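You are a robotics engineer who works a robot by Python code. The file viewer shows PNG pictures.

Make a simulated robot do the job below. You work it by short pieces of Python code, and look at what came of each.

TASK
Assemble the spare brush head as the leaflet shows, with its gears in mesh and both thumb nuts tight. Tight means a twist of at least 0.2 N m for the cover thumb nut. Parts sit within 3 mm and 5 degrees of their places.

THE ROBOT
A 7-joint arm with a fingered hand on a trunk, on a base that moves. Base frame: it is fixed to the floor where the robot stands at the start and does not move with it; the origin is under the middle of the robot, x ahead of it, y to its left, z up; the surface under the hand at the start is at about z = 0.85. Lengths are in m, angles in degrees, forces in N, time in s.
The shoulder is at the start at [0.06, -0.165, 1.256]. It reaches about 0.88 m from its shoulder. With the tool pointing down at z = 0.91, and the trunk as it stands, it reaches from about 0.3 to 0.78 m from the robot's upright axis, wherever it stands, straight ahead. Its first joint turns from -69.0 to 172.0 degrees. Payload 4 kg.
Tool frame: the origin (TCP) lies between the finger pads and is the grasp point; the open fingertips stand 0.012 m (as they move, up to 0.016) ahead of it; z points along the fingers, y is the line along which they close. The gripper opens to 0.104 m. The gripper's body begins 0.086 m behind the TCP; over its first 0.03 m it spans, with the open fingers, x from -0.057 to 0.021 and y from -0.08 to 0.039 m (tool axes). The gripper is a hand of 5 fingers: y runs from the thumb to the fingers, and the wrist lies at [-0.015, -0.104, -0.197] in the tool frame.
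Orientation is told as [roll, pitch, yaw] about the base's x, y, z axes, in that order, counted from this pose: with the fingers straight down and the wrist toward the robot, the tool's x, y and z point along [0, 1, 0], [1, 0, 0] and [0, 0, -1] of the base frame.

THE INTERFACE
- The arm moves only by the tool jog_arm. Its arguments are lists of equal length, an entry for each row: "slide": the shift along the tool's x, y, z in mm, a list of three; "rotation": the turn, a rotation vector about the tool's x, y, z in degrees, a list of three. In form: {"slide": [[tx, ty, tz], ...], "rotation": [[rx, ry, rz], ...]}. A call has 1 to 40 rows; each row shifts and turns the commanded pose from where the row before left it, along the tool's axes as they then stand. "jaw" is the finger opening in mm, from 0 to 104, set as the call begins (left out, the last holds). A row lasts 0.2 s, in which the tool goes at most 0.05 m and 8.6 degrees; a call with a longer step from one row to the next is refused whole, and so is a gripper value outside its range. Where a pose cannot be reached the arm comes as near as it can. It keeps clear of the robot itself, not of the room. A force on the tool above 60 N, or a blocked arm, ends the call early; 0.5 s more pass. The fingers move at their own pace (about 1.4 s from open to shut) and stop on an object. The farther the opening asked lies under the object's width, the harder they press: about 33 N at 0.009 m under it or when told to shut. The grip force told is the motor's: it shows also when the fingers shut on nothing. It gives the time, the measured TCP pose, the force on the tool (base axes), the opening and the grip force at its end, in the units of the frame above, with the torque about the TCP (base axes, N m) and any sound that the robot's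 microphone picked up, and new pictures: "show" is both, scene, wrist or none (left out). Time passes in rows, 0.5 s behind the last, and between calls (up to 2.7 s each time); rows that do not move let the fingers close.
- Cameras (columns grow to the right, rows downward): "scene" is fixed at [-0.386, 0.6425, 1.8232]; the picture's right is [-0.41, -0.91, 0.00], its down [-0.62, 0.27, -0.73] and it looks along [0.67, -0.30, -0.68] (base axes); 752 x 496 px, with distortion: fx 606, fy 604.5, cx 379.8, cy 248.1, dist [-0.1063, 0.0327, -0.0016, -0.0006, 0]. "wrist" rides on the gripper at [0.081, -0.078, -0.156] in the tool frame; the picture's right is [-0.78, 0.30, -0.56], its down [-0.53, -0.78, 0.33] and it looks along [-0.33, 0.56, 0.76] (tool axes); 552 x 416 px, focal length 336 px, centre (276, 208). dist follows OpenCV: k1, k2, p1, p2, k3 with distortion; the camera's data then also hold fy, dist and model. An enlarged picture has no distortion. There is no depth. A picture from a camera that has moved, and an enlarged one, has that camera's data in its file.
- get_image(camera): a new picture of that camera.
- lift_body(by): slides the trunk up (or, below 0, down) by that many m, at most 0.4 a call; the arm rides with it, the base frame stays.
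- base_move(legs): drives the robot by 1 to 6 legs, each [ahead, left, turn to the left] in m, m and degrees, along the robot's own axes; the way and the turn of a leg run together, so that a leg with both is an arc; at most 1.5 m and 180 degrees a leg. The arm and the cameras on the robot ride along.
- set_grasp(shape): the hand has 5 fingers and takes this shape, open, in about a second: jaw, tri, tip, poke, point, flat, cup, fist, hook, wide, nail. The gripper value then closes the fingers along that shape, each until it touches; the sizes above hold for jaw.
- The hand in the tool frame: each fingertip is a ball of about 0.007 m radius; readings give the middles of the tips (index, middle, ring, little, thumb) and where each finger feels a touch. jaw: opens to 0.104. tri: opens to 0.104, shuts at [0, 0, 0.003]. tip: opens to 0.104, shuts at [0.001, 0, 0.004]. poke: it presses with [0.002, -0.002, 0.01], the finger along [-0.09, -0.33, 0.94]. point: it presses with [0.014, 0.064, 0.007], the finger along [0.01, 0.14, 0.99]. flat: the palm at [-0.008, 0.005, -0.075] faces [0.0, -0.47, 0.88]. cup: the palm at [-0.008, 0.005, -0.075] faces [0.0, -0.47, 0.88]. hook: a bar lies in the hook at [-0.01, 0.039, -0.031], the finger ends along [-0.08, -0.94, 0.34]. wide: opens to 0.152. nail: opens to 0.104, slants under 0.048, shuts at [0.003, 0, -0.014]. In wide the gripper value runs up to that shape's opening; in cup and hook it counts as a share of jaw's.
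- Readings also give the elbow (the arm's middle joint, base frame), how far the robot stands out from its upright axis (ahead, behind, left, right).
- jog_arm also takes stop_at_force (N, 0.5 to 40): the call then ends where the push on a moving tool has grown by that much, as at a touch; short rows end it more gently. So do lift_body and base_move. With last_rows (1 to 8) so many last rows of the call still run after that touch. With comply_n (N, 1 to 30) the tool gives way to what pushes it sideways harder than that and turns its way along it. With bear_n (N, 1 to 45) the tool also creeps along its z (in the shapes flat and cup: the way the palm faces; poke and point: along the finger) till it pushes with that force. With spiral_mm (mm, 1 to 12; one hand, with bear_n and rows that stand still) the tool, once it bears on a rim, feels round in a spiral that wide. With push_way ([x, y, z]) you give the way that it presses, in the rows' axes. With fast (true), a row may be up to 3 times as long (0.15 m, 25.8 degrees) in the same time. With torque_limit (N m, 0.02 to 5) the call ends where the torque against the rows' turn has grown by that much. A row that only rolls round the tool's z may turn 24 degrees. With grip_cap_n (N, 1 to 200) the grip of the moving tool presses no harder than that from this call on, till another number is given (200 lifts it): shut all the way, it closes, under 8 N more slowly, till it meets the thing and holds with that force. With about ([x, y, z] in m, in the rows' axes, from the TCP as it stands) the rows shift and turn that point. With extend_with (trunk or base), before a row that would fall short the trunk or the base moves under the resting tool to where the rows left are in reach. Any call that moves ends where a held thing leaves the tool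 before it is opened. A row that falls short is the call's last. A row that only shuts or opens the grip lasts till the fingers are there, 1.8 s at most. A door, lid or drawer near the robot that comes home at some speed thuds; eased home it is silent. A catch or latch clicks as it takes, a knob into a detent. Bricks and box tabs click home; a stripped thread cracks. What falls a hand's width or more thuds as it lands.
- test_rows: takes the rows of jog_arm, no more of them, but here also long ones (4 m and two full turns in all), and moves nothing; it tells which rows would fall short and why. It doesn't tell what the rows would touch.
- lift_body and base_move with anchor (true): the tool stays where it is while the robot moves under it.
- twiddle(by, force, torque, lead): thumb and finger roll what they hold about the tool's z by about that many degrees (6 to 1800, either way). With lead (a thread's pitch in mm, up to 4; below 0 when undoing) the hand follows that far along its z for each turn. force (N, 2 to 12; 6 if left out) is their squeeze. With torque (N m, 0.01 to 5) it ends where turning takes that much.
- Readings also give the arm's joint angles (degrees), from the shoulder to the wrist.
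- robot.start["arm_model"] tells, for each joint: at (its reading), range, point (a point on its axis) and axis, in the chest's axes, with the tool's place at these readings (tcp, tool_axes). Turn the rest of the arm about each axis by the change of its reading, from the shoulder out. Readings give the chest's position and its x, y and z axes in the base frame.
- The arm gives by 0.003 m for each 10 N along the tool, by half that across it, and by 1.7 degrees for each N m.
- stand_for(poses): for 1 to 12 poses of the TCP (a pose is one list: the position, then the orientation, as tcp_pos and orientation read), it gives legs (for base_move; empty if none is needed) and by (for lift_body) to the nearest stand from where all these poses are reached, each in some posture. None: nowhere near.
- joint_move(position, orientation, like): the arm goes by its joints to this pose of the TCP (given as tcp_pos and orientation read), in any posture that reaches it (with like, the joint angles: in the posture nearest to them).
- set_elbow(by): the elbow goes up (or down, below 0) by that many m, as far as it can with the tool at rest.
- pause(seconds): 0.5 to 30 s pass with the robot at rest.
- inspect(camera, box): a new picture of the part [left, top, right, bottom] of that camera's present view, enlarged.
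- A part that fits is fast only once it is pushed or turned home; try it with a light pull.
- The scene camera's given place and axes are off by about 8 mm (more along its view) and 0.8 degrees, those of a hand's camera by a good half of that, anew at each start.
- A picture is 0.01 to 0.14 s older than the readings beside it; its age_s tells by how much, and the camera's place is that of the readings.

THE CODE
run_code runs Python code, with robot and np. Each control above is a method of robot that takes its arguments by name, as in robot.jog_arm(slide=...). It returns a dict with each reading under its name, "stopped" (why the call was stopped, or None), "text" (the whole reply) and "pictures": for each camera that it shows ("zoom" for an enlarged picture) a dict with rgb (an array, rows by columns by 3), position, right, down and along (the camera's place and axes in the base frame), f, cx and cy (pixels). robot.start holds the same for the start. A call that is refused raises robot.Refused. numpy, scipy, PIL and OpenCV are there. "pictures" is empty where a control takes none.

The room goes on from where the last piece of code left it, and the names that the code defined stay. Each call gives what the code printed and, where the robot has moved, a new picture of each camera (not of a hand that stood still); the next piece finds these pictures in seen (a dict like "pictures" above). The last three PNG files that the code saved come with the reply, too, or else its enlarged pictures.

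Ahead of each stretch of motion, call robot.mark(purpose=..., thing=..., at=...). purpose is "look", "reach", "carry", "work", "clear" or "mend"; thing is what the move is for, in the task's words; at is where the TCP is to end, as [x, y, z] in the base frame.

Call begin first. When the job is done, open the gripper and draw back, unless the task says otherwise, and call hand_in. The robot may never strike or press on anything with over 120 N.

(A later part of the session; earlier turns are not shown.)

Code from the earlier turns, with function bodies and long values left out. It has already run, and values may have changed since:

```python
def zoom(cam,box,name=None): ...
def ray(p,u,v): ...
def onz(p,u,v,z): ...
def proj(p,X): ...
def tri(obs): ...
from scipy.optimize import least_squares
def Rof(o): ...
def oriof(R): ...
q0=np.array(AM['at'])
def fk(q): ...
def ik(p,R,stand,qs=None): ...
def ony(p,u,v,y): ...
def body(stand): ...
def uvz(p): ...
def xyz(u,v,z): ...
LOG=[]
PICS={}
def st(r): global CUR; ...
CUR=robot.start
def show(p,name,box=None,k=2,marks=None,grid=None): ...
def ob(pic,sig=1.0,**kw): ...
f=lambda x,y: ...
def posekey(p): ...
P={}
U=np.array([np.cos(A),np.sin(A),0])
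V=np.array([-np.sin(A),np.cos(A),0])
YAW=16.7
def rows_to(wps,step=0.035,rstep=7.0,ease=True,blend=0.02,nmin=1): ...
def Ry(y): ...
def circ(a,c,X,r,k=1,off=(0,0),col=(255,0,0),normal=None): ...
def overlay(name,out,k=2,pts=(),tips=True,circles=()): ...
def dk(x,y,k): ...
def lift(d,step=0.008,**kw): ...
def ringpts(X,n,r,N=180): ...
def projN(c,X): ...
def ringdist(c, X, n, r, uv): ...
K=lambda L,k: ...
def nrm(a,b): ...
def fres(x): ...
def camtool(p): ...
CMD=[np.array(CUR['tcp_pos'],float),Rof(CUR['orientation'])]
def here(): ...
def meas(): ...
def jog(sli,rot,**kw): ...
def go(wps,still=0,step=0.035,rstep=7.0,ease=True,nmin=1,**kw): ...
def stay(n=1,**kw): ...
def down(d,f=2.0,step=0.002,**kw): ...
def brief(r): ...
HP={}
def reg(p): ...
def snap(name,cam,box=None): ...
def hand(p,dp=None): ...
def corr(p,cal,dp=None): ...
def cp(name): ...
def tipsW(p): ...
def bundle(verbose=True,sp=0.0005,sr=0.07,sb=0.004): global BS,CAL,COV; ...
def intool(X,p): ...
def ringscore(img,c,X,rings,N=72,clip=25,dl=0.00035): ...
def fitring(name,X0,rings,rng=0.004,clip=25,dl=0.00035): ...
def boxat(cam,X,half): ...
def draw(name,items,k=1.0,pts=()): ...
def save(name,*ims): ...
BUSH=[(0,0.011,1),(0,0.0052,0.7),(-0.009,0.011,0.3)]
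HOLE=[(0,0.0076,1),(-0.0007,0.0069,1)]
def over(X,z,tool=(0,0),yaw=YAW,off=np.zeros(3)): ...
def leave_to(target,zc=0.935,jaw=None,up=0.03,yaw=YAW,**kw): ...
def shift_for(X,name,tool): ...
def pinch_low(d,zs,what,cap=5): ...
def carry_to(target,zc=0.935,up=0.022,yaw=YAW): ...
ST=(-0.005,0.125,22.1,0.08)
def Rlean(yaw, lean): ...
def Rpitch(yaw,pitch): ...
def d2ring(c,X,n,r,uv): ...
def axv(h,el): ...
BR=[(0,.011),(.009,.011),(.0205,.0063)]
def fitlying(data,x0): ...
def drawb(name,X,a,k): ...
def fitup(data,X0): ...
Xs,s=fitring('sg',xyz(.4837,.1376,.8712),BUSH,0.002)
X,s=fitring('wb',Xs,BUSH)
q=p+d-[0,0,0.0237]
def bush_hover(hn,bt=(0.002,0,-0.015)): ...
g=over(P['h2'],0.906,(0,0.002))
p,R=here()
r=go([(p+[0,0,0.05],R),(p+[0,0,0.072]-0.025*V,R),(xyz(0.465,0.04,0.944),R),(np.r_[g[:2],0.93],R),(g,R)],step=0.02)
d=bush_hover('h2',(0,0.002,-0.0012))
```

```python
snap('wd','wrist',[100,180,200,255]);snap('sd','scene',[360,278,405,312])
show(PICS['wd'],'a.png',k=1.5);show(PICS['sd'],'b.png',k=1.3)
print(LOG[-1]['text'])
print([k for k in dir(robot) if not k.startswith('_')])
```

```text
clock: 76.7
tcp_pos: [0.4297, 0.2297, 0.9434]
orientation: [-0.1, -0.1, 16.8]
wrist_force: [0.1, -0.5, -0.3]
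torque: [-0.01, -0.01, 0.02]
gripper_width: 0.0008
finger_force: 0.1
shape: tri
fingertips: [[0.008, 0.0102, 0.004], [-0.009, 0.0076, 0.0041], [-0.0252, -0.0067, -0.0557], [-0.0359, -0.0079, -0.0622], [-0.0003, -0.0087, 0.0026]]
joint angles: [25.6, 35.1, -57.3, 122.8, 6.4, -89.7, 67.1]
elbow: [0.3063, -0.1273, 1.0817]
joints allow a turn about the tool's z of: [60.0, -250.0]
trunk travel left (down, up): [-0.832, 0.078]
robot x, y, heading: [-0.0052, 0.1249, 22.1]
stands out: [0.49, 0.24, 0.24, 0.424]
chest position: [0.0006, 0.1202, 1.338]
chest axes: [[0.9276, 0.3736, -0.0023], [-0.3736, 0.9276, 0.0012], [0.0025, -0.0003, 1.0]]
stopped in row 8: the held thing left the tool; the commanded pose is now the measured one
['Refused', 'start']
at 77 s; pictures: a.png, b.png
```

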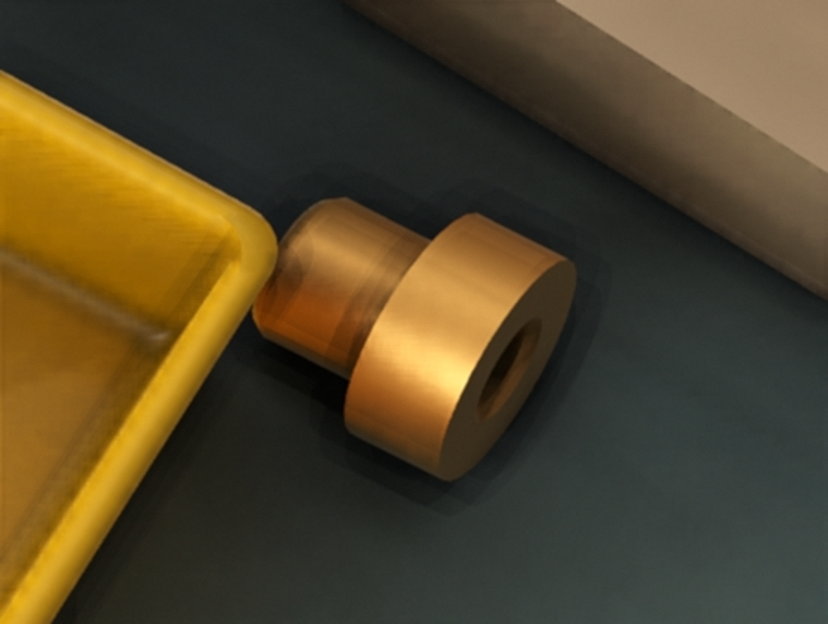

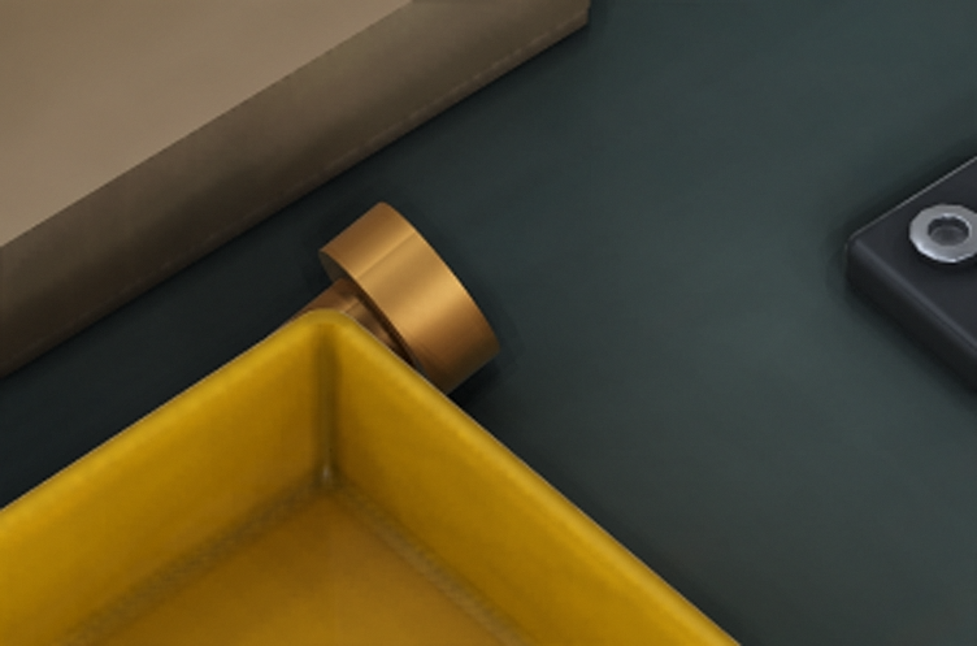

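```python
CMD[0]=HP[posekey(PICS['wd'])][0].copy()
cw,cs=cp('wd'),cp('sd')
data=[(cw,0,K([(566,259),(577,285),(560,340),(520,410),(480,460),(450,480),(441,450),(465,385),(505,318),(540,275)],1.5)),(cw,1,K([(470,213),(430,243),(385,305),(355,370),(345,420)],1.5)),(cw,2,K([(335,198),(300,222),(258,295),(254,322)],1.5)),
(cs,0,K([(383,202),(420,235),(470,292),(499,350)],1.3)),(cs,1,K([(320,252),(345,272),(385,315),(420,365)],1.3))]
x=fitlying(data,np.r_[xyz(505,150,863),-73,19]);a_=axv(*x[3:]);Ftop=x[:3]/1000
save('a.png',drawb('wd',Ftop,a_,1),drawb('sd',Ftop,a_,1))
X,e=tri([(cw,*dk(252,232,1.5)),(cs,*dk(325,316,1.3))]);print('box corner',uvz(X)*1000,e)
print('end',uvz(Ftop-0.0205*a_)*1000)
for l in LOG:
    if l['finger_force']>1 or l['stopped']: print(l['clock'],l['shape'],l['gripper_width'],l['finger_force'],np.array(l['fingertips'])[[0,1,4]].ravel()*1000)
```

```text
top [504.5056 153.6295 861.6754] head,elev [-78.4234  19.0366] rms 0.18243717839311965
box corner [495.7879 177.6263 878.7915] [np.float64(0.0005527883660680662), np.float64(0.0005527883660679645)]
end [506.2361 172.9309 854.9889]
10.6 tri 0.0369 0.1 [  8.7  25.3   3.9  -9.2  25.5   4.3   0.4 -26.5   3. ]
12.7 tri 0.013 12.2 [  9.4  12.4   3.8  -8.7  12.2   3.5  -0.2 -16.2   2.1]
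14.2 tri 0.0092 12.3 [  9.    7.8   3.6  -9.7   8.8   3.1  -2.1 -11.    1.5]
16.3 tri 0.0092 11.9 [  9.    7.8   3.6  -9.7   8.8   3.1  -2.  -11.    1.1]
17.5 tri 0.0092 11.6 [  9.2   6.5   2.8  -9.7   8.8   3.1  -2.  -11.    1.1]
25.5 nail 0.0319 0.0 [  2.2  23.1 -14.2  -8.8  -3.7 -47.    1.7 -23.3 -15. ]
27.4 nail 0.0163 4.9 [  2.6  15.3 -14.   -8.5  -4.3 -54.9   3.7 -15.6 -14.2]
28.7 nail 0.0162 4.7 [  2.6  15.3 -14.   -7.6  -1.8 -57.4   3.7 -15.6 -14.2]
31.0 nail 0.0162 4.9 [  2.6  15.3 -14.   -7.6  -1.8 -57.4   3.7 -15.6 -14.2]
34.0 nail 0.0164 5.2 [  2.6  15.3 -14.   -7.6  -1.8 -57.4   2.4 -16.5 -15.2]
41.1 nail 0.0328 0.2 [  2.6  24.4 -14.6  -8.3  -4.2 -47.1   1.6 -23.6 -14.7]
43.1 nail 0.0165 5.0 [  3.7  15.1 -14.1  -8.   -2.5 -54.2   3.4 -16.  -14.9]
45.8 nail 0.004 0.0 [  3.1   7.5 -13.1  -8.8  -4.1 -47.8   2.  -10.8 -15.1]
47.4 nail 0.0 5.1 [  3.5   3.8 -13.9  -8.3  -3.7 -55.8   2.3  -8.5 -15. ]
54.0 tip 0.0232 0.0 [ -0.2  18.9   3.9  -9.1  -3.6 -46.9  -0.1 -18.9   2.5]
55.5 tip 0.0068 2.9 [  0.5  10.8   4.1  -8.3  -2.6 -51.4   0.1 -11.3   2.8]
57.2 tip 0.0069 3.1 [  0.5  10.8   4.1  -9.1  -3.  -52.8   0.1 -11.3   2.8]
60.5 tip 0.005 3.1 [  0.5  10.8   4.1  -8.3  -2.6 -53.8   0.1 -11.3   2.8]
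62.0 tip 0.0042 4.7 [  0.8   6.3   2.7  -8.3  -2.6 -53.8   1.3  -6.    1.7]
63.9 tip 0.0 3.5 [  2.2   2.4   3.5  -8.   -3.7 -46.9   0.2  -9.1   3. ]
68.2 tip 0.0 3.6 [  2.1   4.3   3.   -8.6  -4.1 -50.4  -0.9  -6.    4.3]
74.7 tri 0.0145 3.7 [  9.   15.4   3.1  -7.9  15.7   3.5  -0.1 -13.8   3.5]
76.7 tri 0.0008 0.1 [ 8.  10.2  4.  -9.   7.6  4.1 -0.3 -8.7  2.6]
at 77 s; pictures: a.png
```

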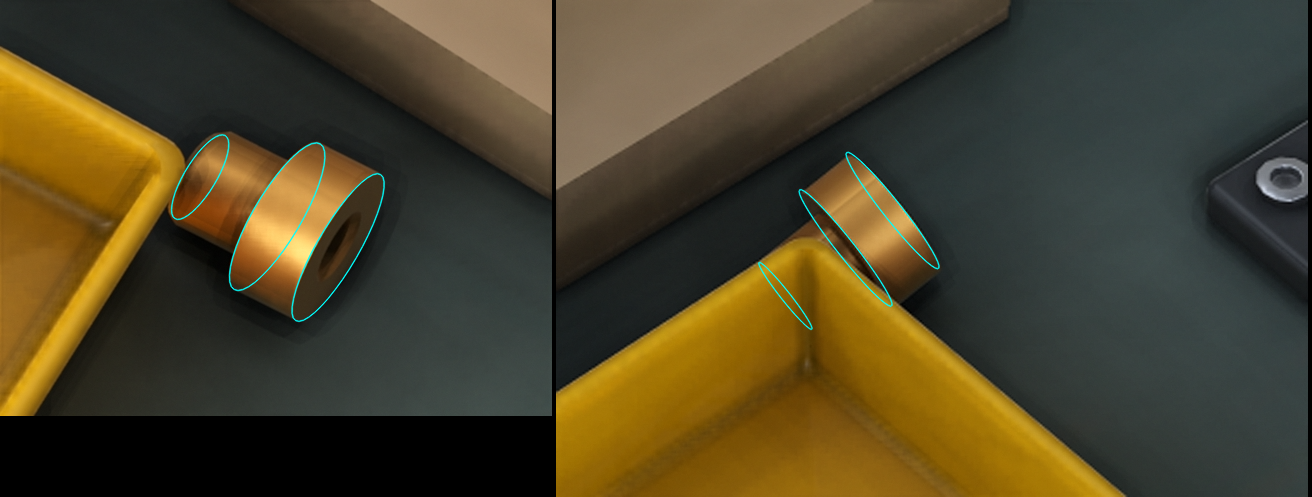

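```python
Ftop[2]=0.8628
Tc=Ftop+0.0045*a_;Ic=Ftop-0.0255*a_;Ic[2]=0.8585
M=(Ic+Tc)/2;print(uvz(Tc)*1000,uvz(Ic)*1000)
Rg=Rpitch(101.6,9);print(Rg[:,1])
g=M-Rg@[0.0002,-0.0006,0.0036]
robot.mark(purpose='mend',thing='dropped second bushing',at=list(g))
r=st(robot.set_grasp(shape='tip'))
r=go([(g+[0,0,0.07],Rpitch(70,5)),(g+[0,0,0.036],Rg)],step=0.02,rstep=8,jaw=30);print(r['fingertips'],r['joint angles'])
snap('we','wrist',[170,215,320,330]);snap('se','scene',[355,262,425,325])
save('a.png',drawb('we',Ftop,a_,1.5));overlay('se','c.png',1.3)
print([uvz(t)*1000 for t in tipsW(PICS['we'])])
```

```text
[504.1257 149.3926 864.2678] [506.6582 177.6386 858.5   ]
[-0.1986  0.9675 -0.1564]
t 80.6 uvz [505.4 162.7 902.4] ori [-0.2, 8.7, 101.8] F [-0.6, 0.1, -0.1] T [0.01, 0.01, 0.0] w 0.0312 ff 0.1 stop None
   cmd [505.6939 164.649  900.8457] read-cmd [-0.3 -1.9  1.6] [ 0.33 -0.13  0.23]
[[0.0011, 0.0216, 0.0043], [-0.0089, -0.0028, -0.0471], [-0.0254, -0.0069, -0.0558], [-0.0363, -0.009, -0.0615], [0.0, -0.0217, 0.0028]] [48.4, 31.9, -71.5, 94.0, 66.9, -60.8, -26.0]
[array([505.5629, 184.5662, 893.9645]), array([513.9164, 167.3732, 948.48  ]), array([530.0869, 163.238 , 957.7625]), array([540.8202, 161.0986, 963.7567]), array([503.0186, 142.0424, 901.9395])]
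at 81 s; pictures: scene, wrist, a.png, c.png
```

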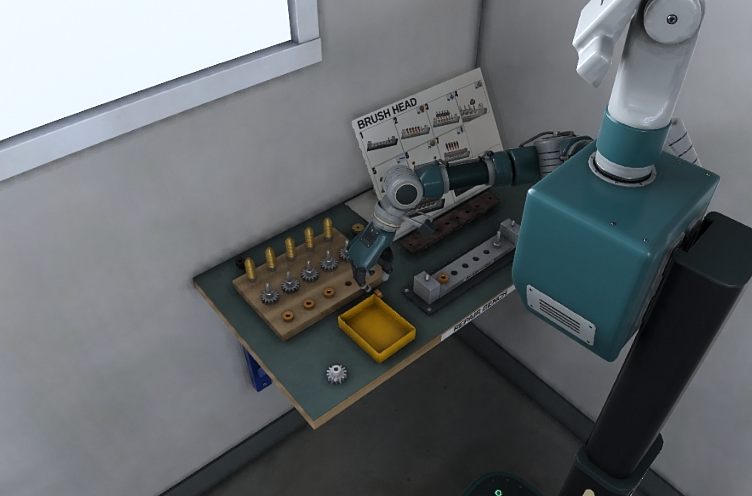

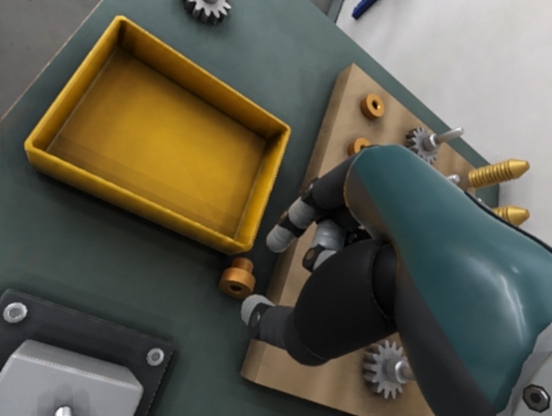

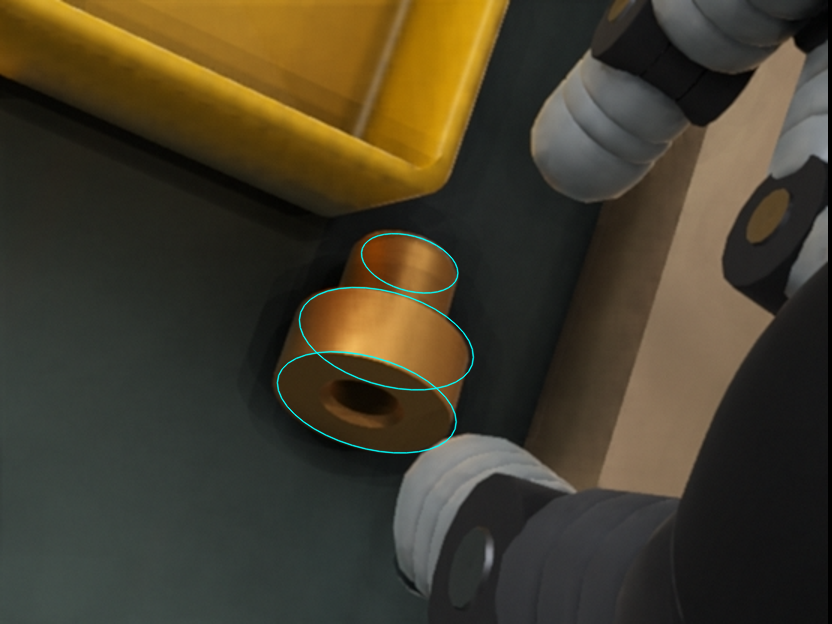

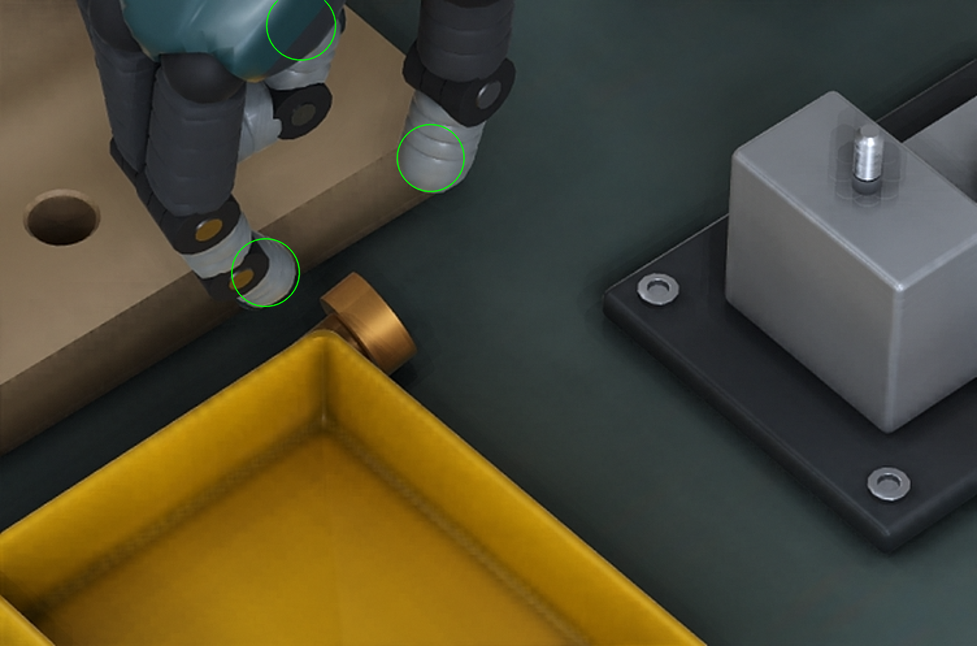

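```python
p,R=here();q=p+0.001*U+0.0005*V
go([(q-[0,0,0.008],R)],step=0.012)
r=down(0.032,2,0.004)
r=stay(3,jaw=0,grip_cap_n=8);print(r['fingertips'])
snap('wf','wrist',[210,225,320,310]);snap('sf','scene',[355,270,415,315])
save('a.png',PICS['wf']['rgb'],PICS['sf']['rgb'])
```

```text
t 81.2 uvz [505.5 163.8 894. ] ori [-0.1, 8.7, 101.7] F [0.4, 0.5, -0.8] T [0.04, -0.02, 0.02] w 0.0312 ff 0.1 stop None
   cmd [506.6939 165.149  892.8457] read-cmd [-1.2 -1.3  1.2] [ 0.31 -0.04  0.12]
t 83.5 uvz [506.9 163.  866.8] ori [-0.2, 8.6, 101.5] F [-0.6, -0.5, 0.7] T [0.0, -0.01, -0.01] w 0.0316 ff 0.0 stop stopped in row 8: the force on the tool changed by as much as was asked; the commanded pose now lies on the row's line, as far along as the tool got
   cmd [506.6939 165.149  866.8457] read-cmd [ 0.2 -2.1 -0. ] [ 0.43 -0.11 -0.07]
t 85.2 uvz [506.8 162.9 866.8] ori [-0.2, 8.6, 101.5] F [-0.2, -0.9, 0.3] T [-0.04, -0.01, 0.02] w 0.0168 ff 3.3 stop None
   | mean force: [-0.09, -0.1, 0.06]
   | touch: [[-0.0001, 0.0091, 0.0022], -, -, -, [0.0004, -0.011, 0.0004]]
   cmd [506.6939 165.149  866.8457] read-cmd [ 0.1 -2.2 -0. ] [ 0.43 -0.11 -0.07]
[[0.0009, 0.0126, 0.0037], [-0.0086, -0.0033, -0.0546], [-0.0251, -0.0061, -0.0621], [-0.0363, -0.0068, -0.0669], [0.0001, -0.0164, 0.0028]]
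at 85 s; pictures: scene, wrist, a.png
```

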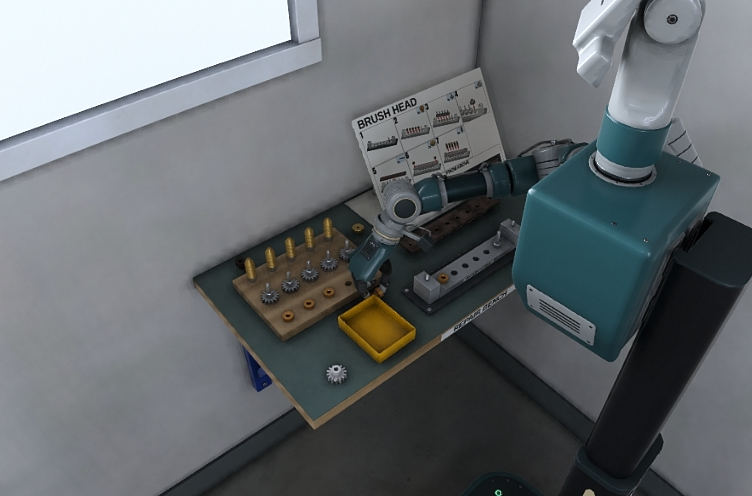

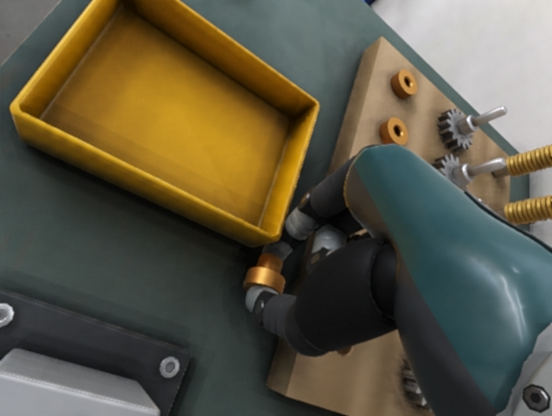

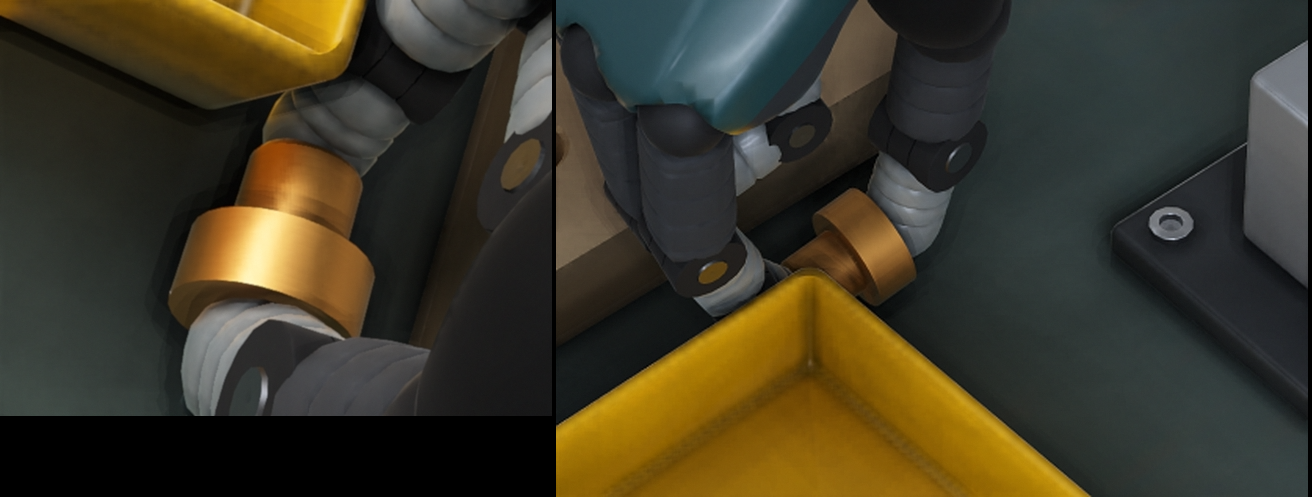

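```python
r=stay(3);print(r['fingertips'])
snap('wf2','wrist',[210,225,320,310])
save('a.png',PICS['wf']['rgb'],PICS['wf2']['rgb'])
```

```text
t 85.9 uvz [506.8 162.9 866.8] ori [-0.2, 8.6, 101.5] F [0.1, -0.2, 1.0] T [0.05, 0.03, -0.05] w 0.0168 ff 3.2 stop None
   | mean force: [-0.03, 0.33, 0.09]
   | touch: [[0.0009, 0.0092, 0.0016], -, -, -, [0.0001, -0.0112, 0.0005]]
   cmd [506.6939 165.149  866.8457] read-cmd [ 0.1 -2.2 -0. ] [ 0.43 -0.11 -0.07]
[[0.0009, 0.0126, 0.0037], [-0.0084, -0.0033, -0.055], [-0.0251, -0.0061, -0.0621], [-0.0363, -0.0068, -0.0669], [0.0001, -0.0164, 0.0028]]
at 86 s; pictures: scene, wrist, a.png
```

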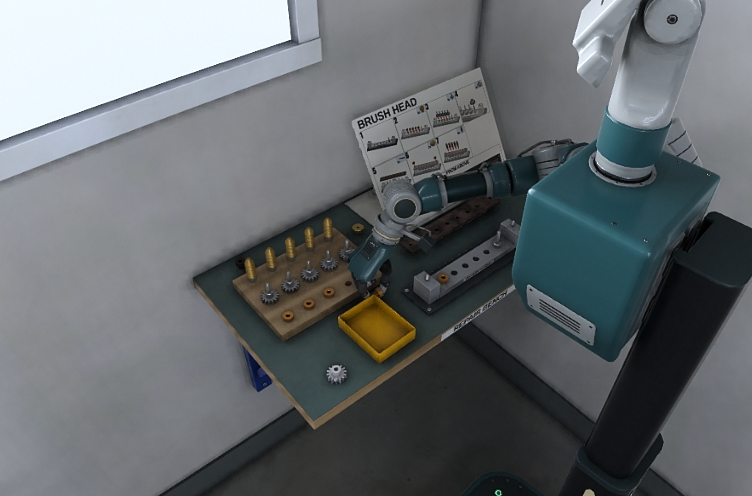

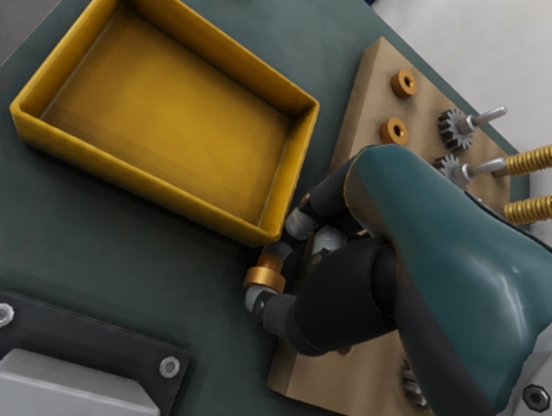

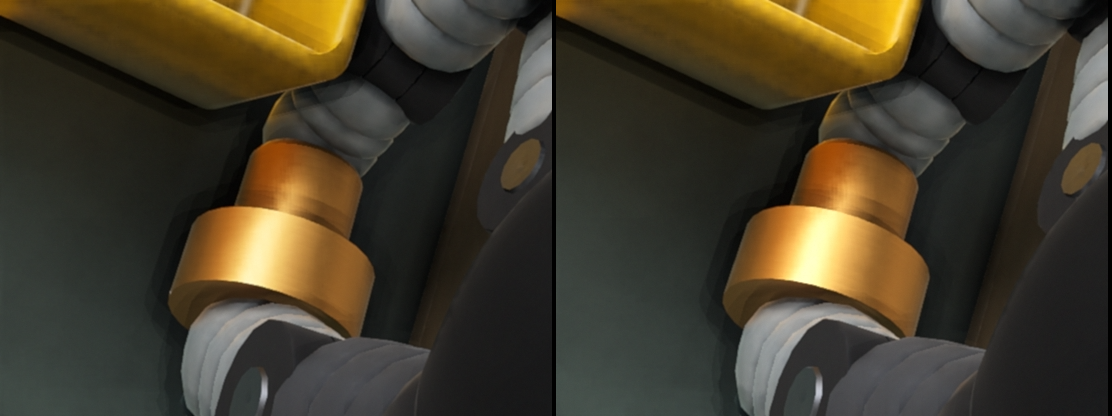

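```python
r=stay(2,jaw=0,grip_cap_n=10);print(r['fingertips'])
snap('wf2','wrist',[210,225,320,310])
save('a.png',PICS['wf']['rgb'],PICS['wf2']['rgb'])
```

```text
t 86.5 uvz [506.8 162.9 866.8] ori [-0.2, 8.6, 101.5] F [-0.1, 0.6, -0.4] T [-0.01, 0.01, 0.01] w 0.0149 ff 4.3 stop None
   | mean force: [-0.46, 0.46, 0.11]
   | touch: [[0.0011, 0.01, 0.0024], -, -, -, [0.0002, -0.0107, -0.0001]]
   cmd [506.6939 165.149  866.8457] read-cmd [ 0.1 -2.2 -0. ] [ 0.43 -0.11 -0.07]
[[0.0006, 0.0147, 0.0038], [-0.0084, -0.0033, -0.055], [-0.025, -0.0049, -0.0632], [-0.037, -0.0067, -0.0684], [-0.0001, -0.0167, 0.0025]]
at 87 s; pictures: scene, wrist, a.png
```

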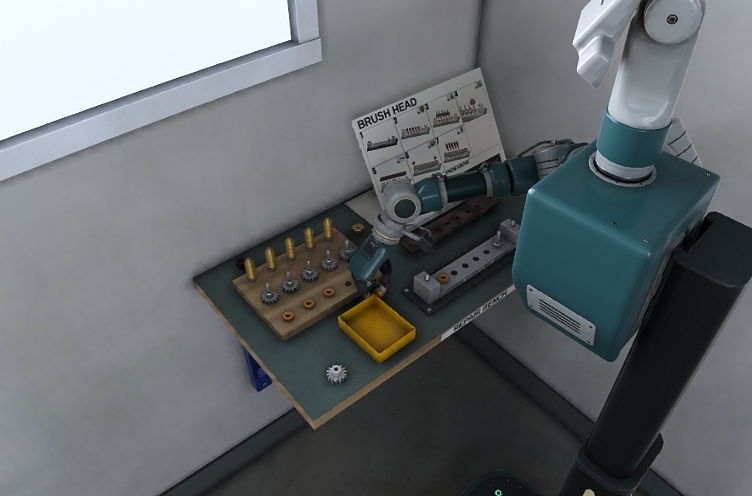

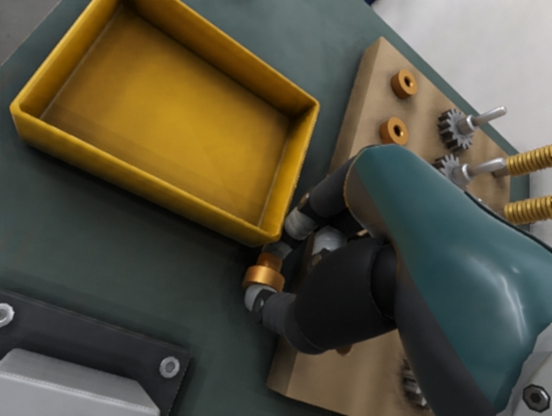

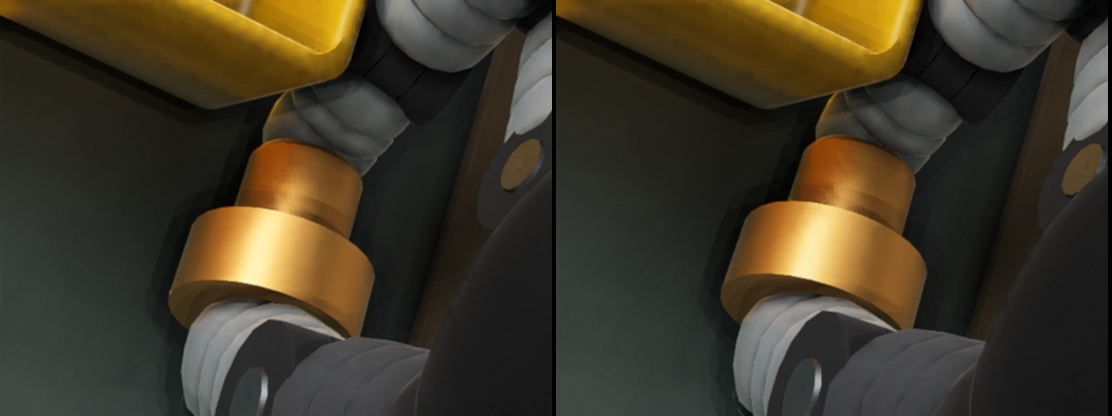

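```python
p,R=here()
q=p+0.057*U+[0,0,0.021]
robot.mark(purpose='mend',thing='dropped second bushing',at=list(q))
r=go([(p+0.002*U+[0,0,0.022],R),(p+0.012*U+[0,0,0.030],R),(q+[0,0,0.009]-0.006*U,R),(q+[0,0,0.005],R)],step=0.008);print(r['fingertips'])
snap('wf2','wrist',[210,225,320,310]);snap('sf','scene',boxat('scene',q,30))
save('a.png',PICS['wf']['rgb'],PICS['wf2']['rgb']);save('b.png',PICS['sf']['rgb'])
```

```text
t 89.4 uvz [562.2 161.7 892. ] ori [-0.2, 8.6, 101.5] F [0.2, -0.1, -0.2] T [0.0, -0.02, 0.0] w 0.0148 ff 4.6 stop None
   | touch: [[0.0004, 0.0099, 0.002], -, -, -, [-0.0007, -0.0113, 0.0005]]
   cmd [563.6939 165.149  892.8457] read-cmd [-1.5 -3.5 -0.8] [ 0.43 -0.11 -0.07]
[[0.0006, 0.0147, 0.0038], [-0.0081, -0.0037, -0.0564], [-0.025, -0.0049, -0.0632], [-0.037, -0.0067, -0.0684], [0.0003, -0.0145, 0.0028]]
at 89 s; pictures: scene, wrist, a.png, b.png
```

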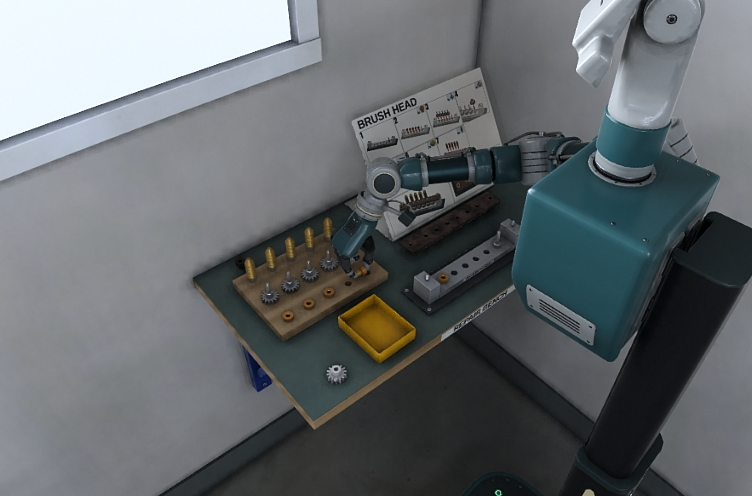

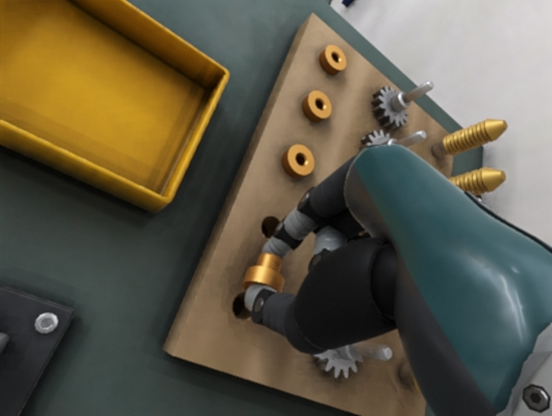

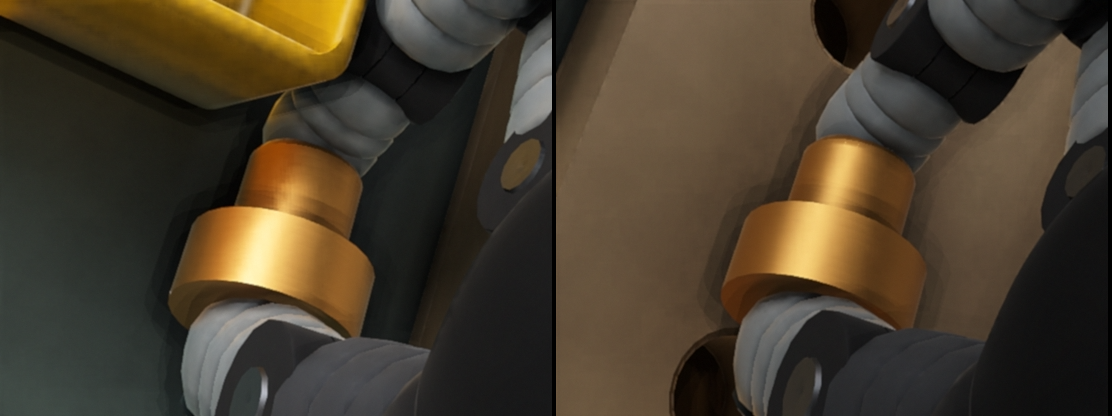

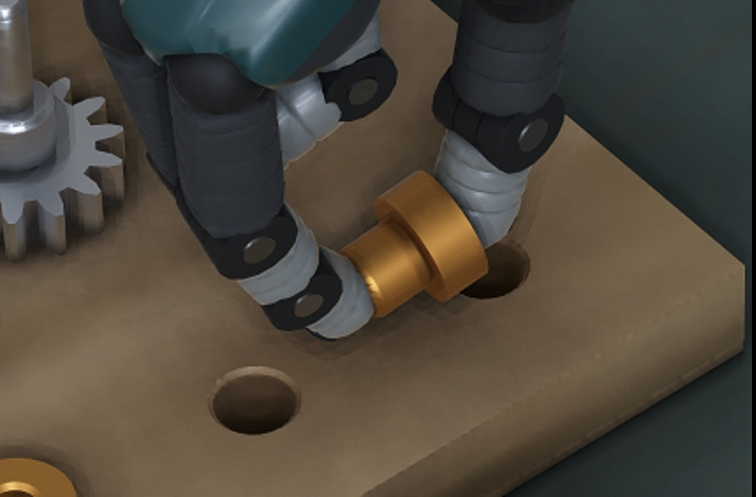

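```python
p,R=here()
go([(p+0.003*V-[0,0,0.001],R)],step=0.004,ease=False)
r=down(0.008,1.5,0.0015)
stay(1,jaw=27)
r=lift(0.03,step=0.01)
snap('wd','wrist',[190,235,300,318]);snap('sd','scene',boxat('scene',xyz(.562,.165,.88),22))
show(PICS['wd'],'a.png',k=1.5);show(PICS['sd'],'b.png',k=1.3)
```

```text
t 90.0 uvz [562.5 167.2 890.2] ori [-0.2, 8.6, 101.5] F [-0.7, -0.6, -0.6] T [0.0, 0.01, 0.02] w 0.0148 ff 5.0 stop None
   | touch: [[0.0014, 0.0102, 0.0016], -, -, -, [-0.0004, -0.0104, 0.0001]]
   cmd [563.6939 168.149  891.8457] read-cmd [-1.2 -0.9 -1.6] [ 0.43 -0.11 -0.07]
t 91.7 uvz [564.5 166.7 886.6] ori [-0.2, 8.6, 101.5] F [1.0, 1.2, 0.4] T [0.0, -0.01, -0.01] w 0.0162 ff 5.1 stop stopped in row 6: the force on the tool changed by as much as was asked; the commanded pose now lies on the row's line, as far along as the tool got
   | touch: [[0.0013, 0.0089, 0.0011], -, -, -, [0.0012, -0.0104, 0.0003]]
   cmd [563.6939 168.149  886.579 ] read-cmd [ 0.8 -1.4  0. ] [ 0.43 -0.11 -0.07]
t 93.1 uvz [563.  166.5 886.2] ori [-0.2, 8.6, 101.5] F [0.3, 0.2, 1.2] T [0.03, 0.01, -0.02] w 0.0285 ff 0.1 stop None
   | mean force: [0.21, -0.15, 0.23]
   | touch: [[0.0028, 0.0201, 0.0125], -, -, -, -]
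   cmd [563.6939 168.149  886.579 ] read-cmd [-0.7 -1.6 -0.4] [ 0.43 -0.11 -0.07]
t 94.5 uvz [562.2 165.7 916. ] ori [-0.2, 8.6, 101.5] F [0.5, 0.7, -0.5] T [0.03, -0.01, 0.02] w 0.0278 ff 0.0 stop None
   cmd [563.6939 168.149  916.579 ] read-cmd [-1.5 -2.4 -0.6] [ 0.43 -0.11 -0.07]
at 95 s; pictures: scene, wrist, a.png, b.png
```

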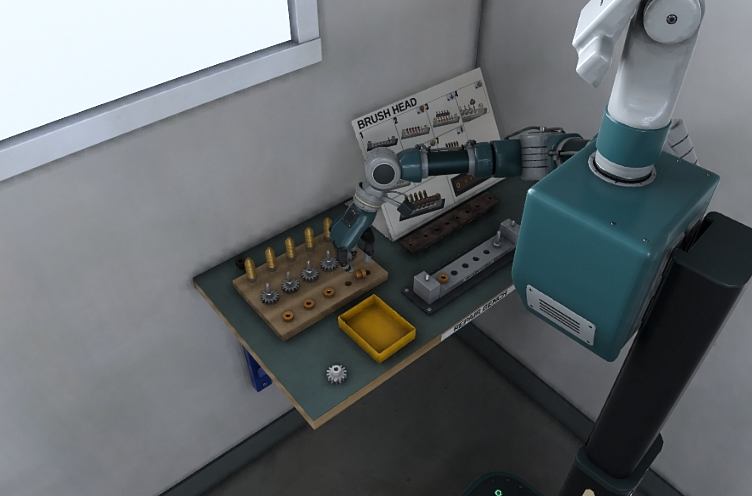

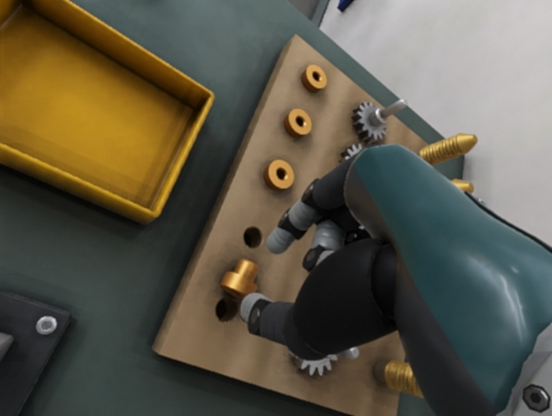

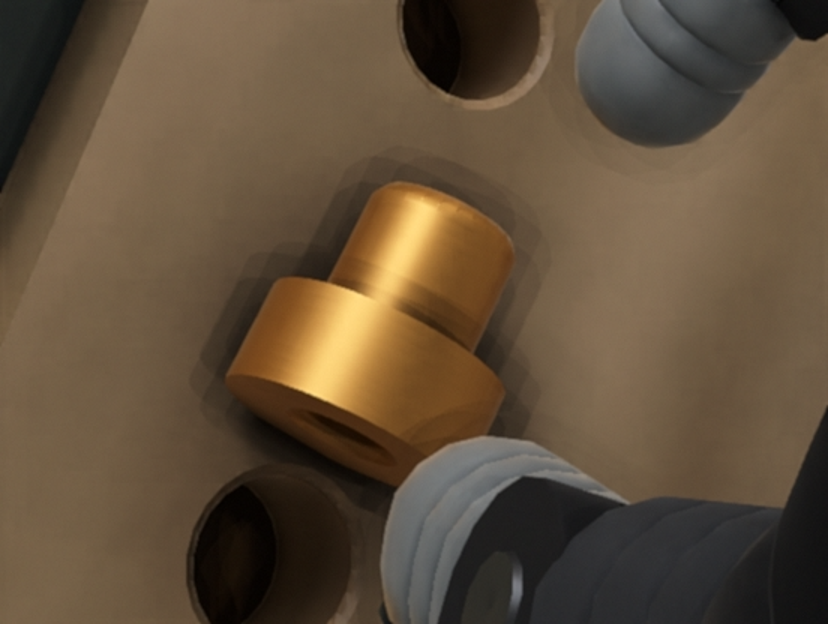

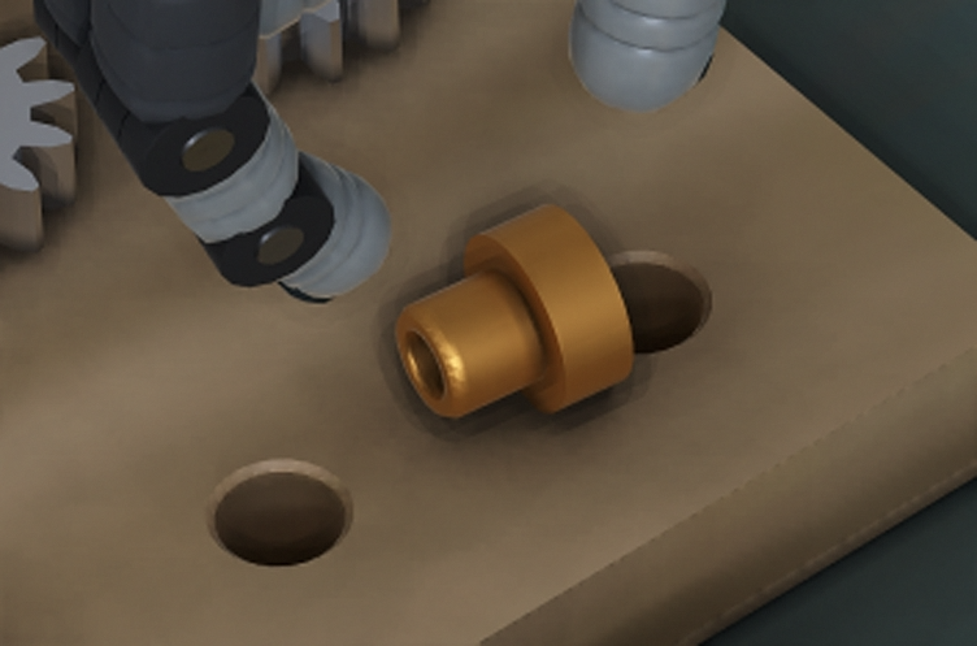

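```python
cw,cs=cp('wd'),cp('sd')
data=[(cw,0,K([(226,378),(245,375),(290,385),(350,410),(410,447),(250,410),(320,452),(385,484)],1.5)),(cw,1,K([(280,279),(310,278),(365,293),(430,324),(485,362),(504,388)],1.5)),(cw,2,K([(402,181),(445,192),(490,220),(510,245)],1.5)),
(cs,0,K([(550,204),(585,230),(615,275),(632,325),(632,360)],1.3)),(cs,1,K([(480,234),(465,255),(515,262),(550,320),(565,375),(555,412),(535,402)],1.3)),(cs,2,K([(396,330),(408,372),(440,412)],1.3))]
def fitlying(data,x0):
    def f(x):
        a=axv(x[3],x[4]);X=x[:3]/1000
        return np.concatenate([d2ring(c,X-a*BR[i][0],a,BR[i][1],uv) for c,i,uv in data])
    s=least_squares(f,x0,method='lm',max_nfev=600);print('top',uvz(s.x[:3]),'head,elev',s.x[3:],'rms',s.fun.std());return s.x
x=fitlying(data,np.r_[xyz(562,156,882),-78,3]);a_=axv(*x[3:]);Ftop=x[:3]/1000
save('a.png',drawb('wd',Ftop,a_,1),drawb('sd',Ftop,a_,1))
q=np.array(CUR['joint angles'])
psi=x[3]+90
for nm,p,R in [('pick',Ftop,Rlean(psi,-45)),('pick',Ftop,Rlean(psi,-55)),('place tray',P['b5']+[0,0,.01],Rlean(psi,35)),('place tray',P['b5']+[0,0,.01],Rlean(psi,45)),('place h2',P['h2']+[0,0,.02],Rlean(psi,35)),('place h2',P['h2']+[0,0,.02],Rlean(psi,45))]:
    qq,e,m=ik(p,R,ST,q0);print(nm,qq.round(0),round(e,1),round(m))
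```

```text
top [560.2855 152.7597 881.1928] head,elev [-80.29     0.2047] rms 0.22885450274562835
pick [  8.  26. -33.  96.  25. -33.  61.] 0.0 48
pick [  7.  28. -33.  92.  40. -21.  53.] 0.0 51
place tray [  37.    5.  -64.   76.  -12. -104.   52.] 0.0 11
place tray [  38.   -1.  -65.   67.  -19. -107.   47.] 0.0 8
place h2 [  16.   30.  -58.  114.  -19. -110.   51.] 0.0 5
place h2 [  12.   22.  -54.  108.  -33. -112.   39.] 0.0 3
at 95 s; pictures: a.png
```

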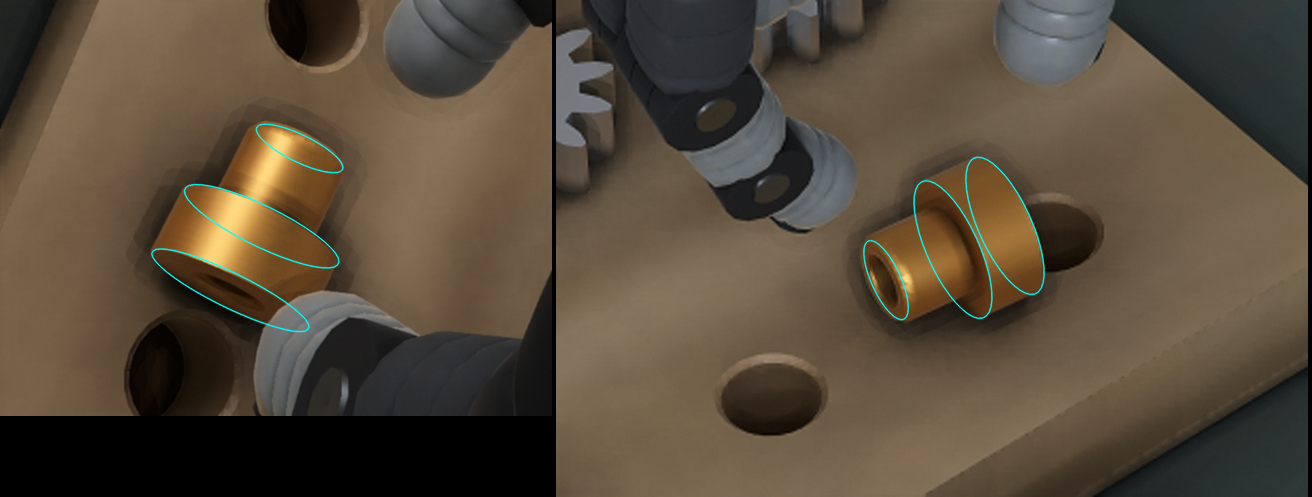

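```python
Ftop[2]=0.882;a_=axv(x[3],0);Fm=Ftop-0.0045*a_
psi=x[3]+90;Rg=Rlean(psi,-50);TM=np.array([0.0003,-0.0005,0.0035])
g=Fm-Rg@TM
p,R=here()
w=[(g+[0,0,0.055],Rlean(55,-10)),(g+[0,0,0.045],Rlean(25,-35)),(g+[0,0,0.024],Rg)]
sli,rot=rows_to(w,0.02,8);print(robot.test_rows(slide=sli,rotation=rot)['text'])
robot.mark(purpose='mend',thing='dropped second bushing',at=list(g))
r=go(w,step=0.02,rstep=8,jaw=31);print(r['joint angles'],r['fingertips'])
snap('we','wrist',[180,215,330,330]);snap('se','scene',boxat('scene',xyz(.55,.13,.89),55))
save('a.png',drawb('we',Ftop,a_,1.5));overlay('se','c.png',1.3)
print([uvz(t)*1000 for t in tipsW(PICS['we'])],uvz(Fm)*1000)
```

```text
every row is in reach
fingertips at the last pose, as now bent (base frame): [[0.512, 0.314, 0.905], [0.497, 0.265, 0.932], [0.496, 0.248, 0.925], [0.498, 0.235, 0.92], [0.472, 0.306, 0.906]]
t 98.3 uvz [559.  151.5 907.7] ori [50.2, -0.3, 9.7] F [0.0, 0.3, 0.1] T [-0.03, -0.01, 0.01] w 0.0277 ff 0.1 stop None
   cmd [560.9797 154.3128 908.0199] read-cmd [-2.  -2.8 -0.3] [ 0.25 -0.26 -0.01]
[8.4, 28.7, -33.9, 99.8, 26.4, -30.9, 65.3] [[0.0005, 0.0217, 0.005], [-0.0092, -0.0039, -0.0476], [-0.0257, -0.0072, -0.055], [-0.036, -0.008, -0.0623], [0.0002, -0.0235, 0.0034]]
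[array([581.1388, 152.2473, 904.6234]), array([549.9129, 109.1013, 930.6921]), array([544.6986,  93.3752, 922.7297]), array([542.4343,  81.3611, 919.4809]), array([536.099 , 156.3452, 905.1831])] [560.8332 157.2263 882.    ]
at 98 s; pictures: scene, wrist, a.png, c.png
```

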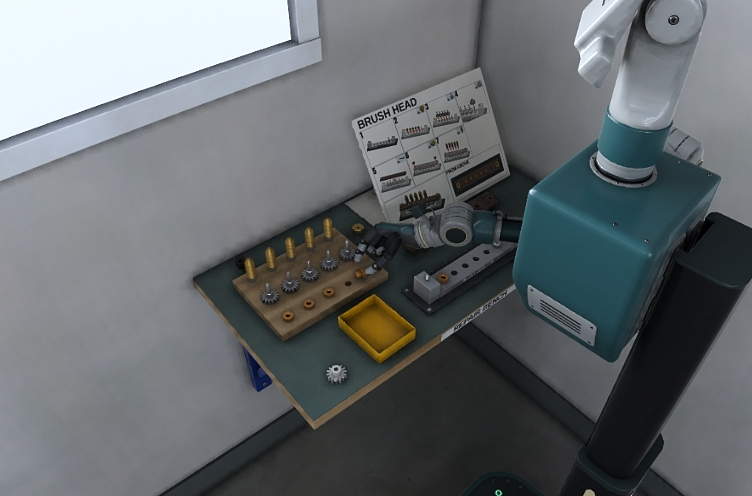

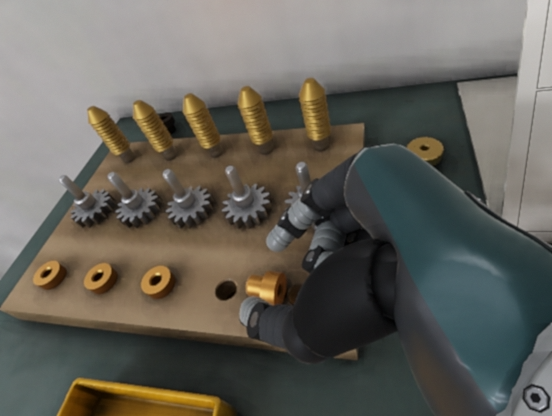

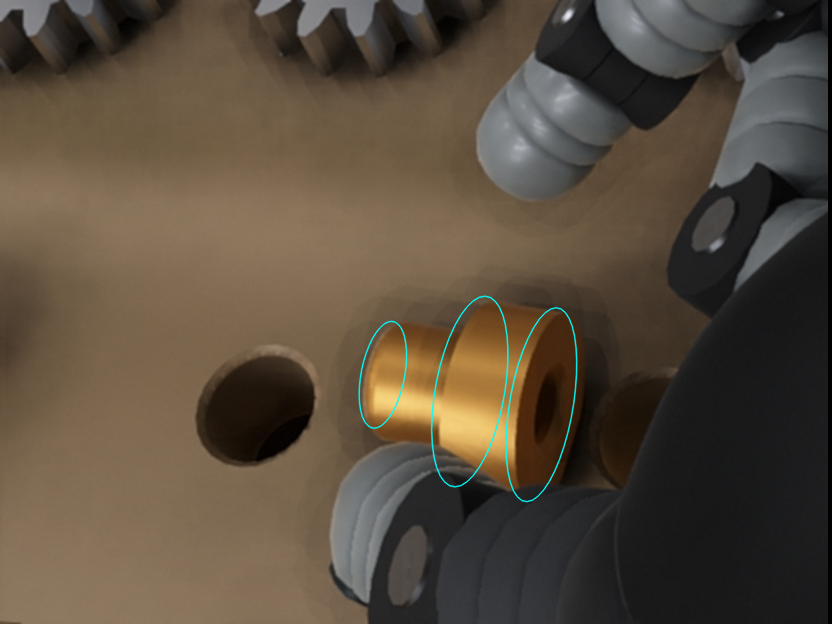

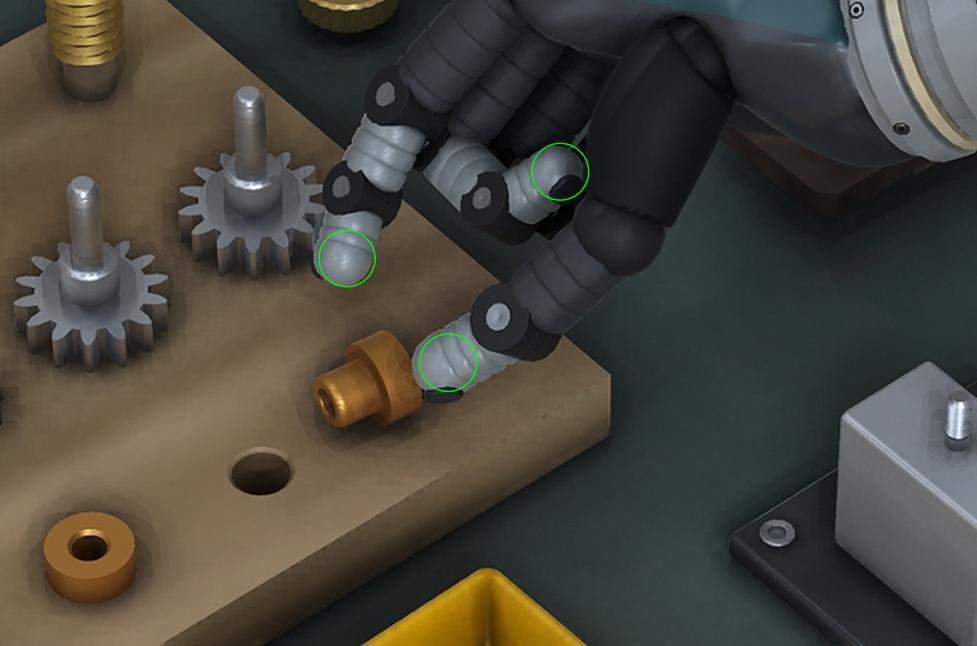

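```python
p,R=here();q=p+xyz(0.0019,0.0021,-0.0228)
go([(p+xyz(0.0019,0.0021,-0.008),R),(q,R)],step=0.008,stop_at_force=4)
r=stay(4,jaw=0,grip_cap_n=5);print(r['fingertips'])
snap('wf','wrist',[215,225,325,310]);snap('sf','scene',boxat('scene',Fm,22))
save('a.png',PICS['wf']['rgb'],PICS['sf']['rgb'])
```

```text
t 99.8 uvz [561.9 154.  886.4] ori [50.1, -0.4, 9.9] F [-0.7, -0.8, 1.0] T [0.0, 0.04, 0.03] w 0.0277 ff 0.0 stop None
   cmd [562.8797 156.4128 885.2199] read-cmd [-1.  -2.4  1.2] [ 0.17 -0.38  0.19]
t 101.3 uvz [562.1 154.1 886.6] ori [50.1, -0.4, 9.9] F [-0.4, 0.3, 0.7] T [0.02, 0.01, 0.0] w 0.0112 ff 5.5 stop None
   | mean force: [-0.18, 0.01, -0.02]
   | touch: [[0.0015, 0.0092, 0.0055], -, -, -, [-0.0001, -0.0109, 0.0026]]
   cmd [562.8797 156.4128 885.2199] read-cmd [-0.8 -2.3  1.4] [ 0.17 -0.38  0.19]
[[0.0005, 0.0144, 0.0046], [-0.0081, -0.0038, -0.0551], [-0.0243, -0.0073, -0.0623], [-0.0364, -0.0069, -0.0688], [0.0004, -0.0177, 0.0031]]
at 101 s; pictures: scene, wrist, a.png
```

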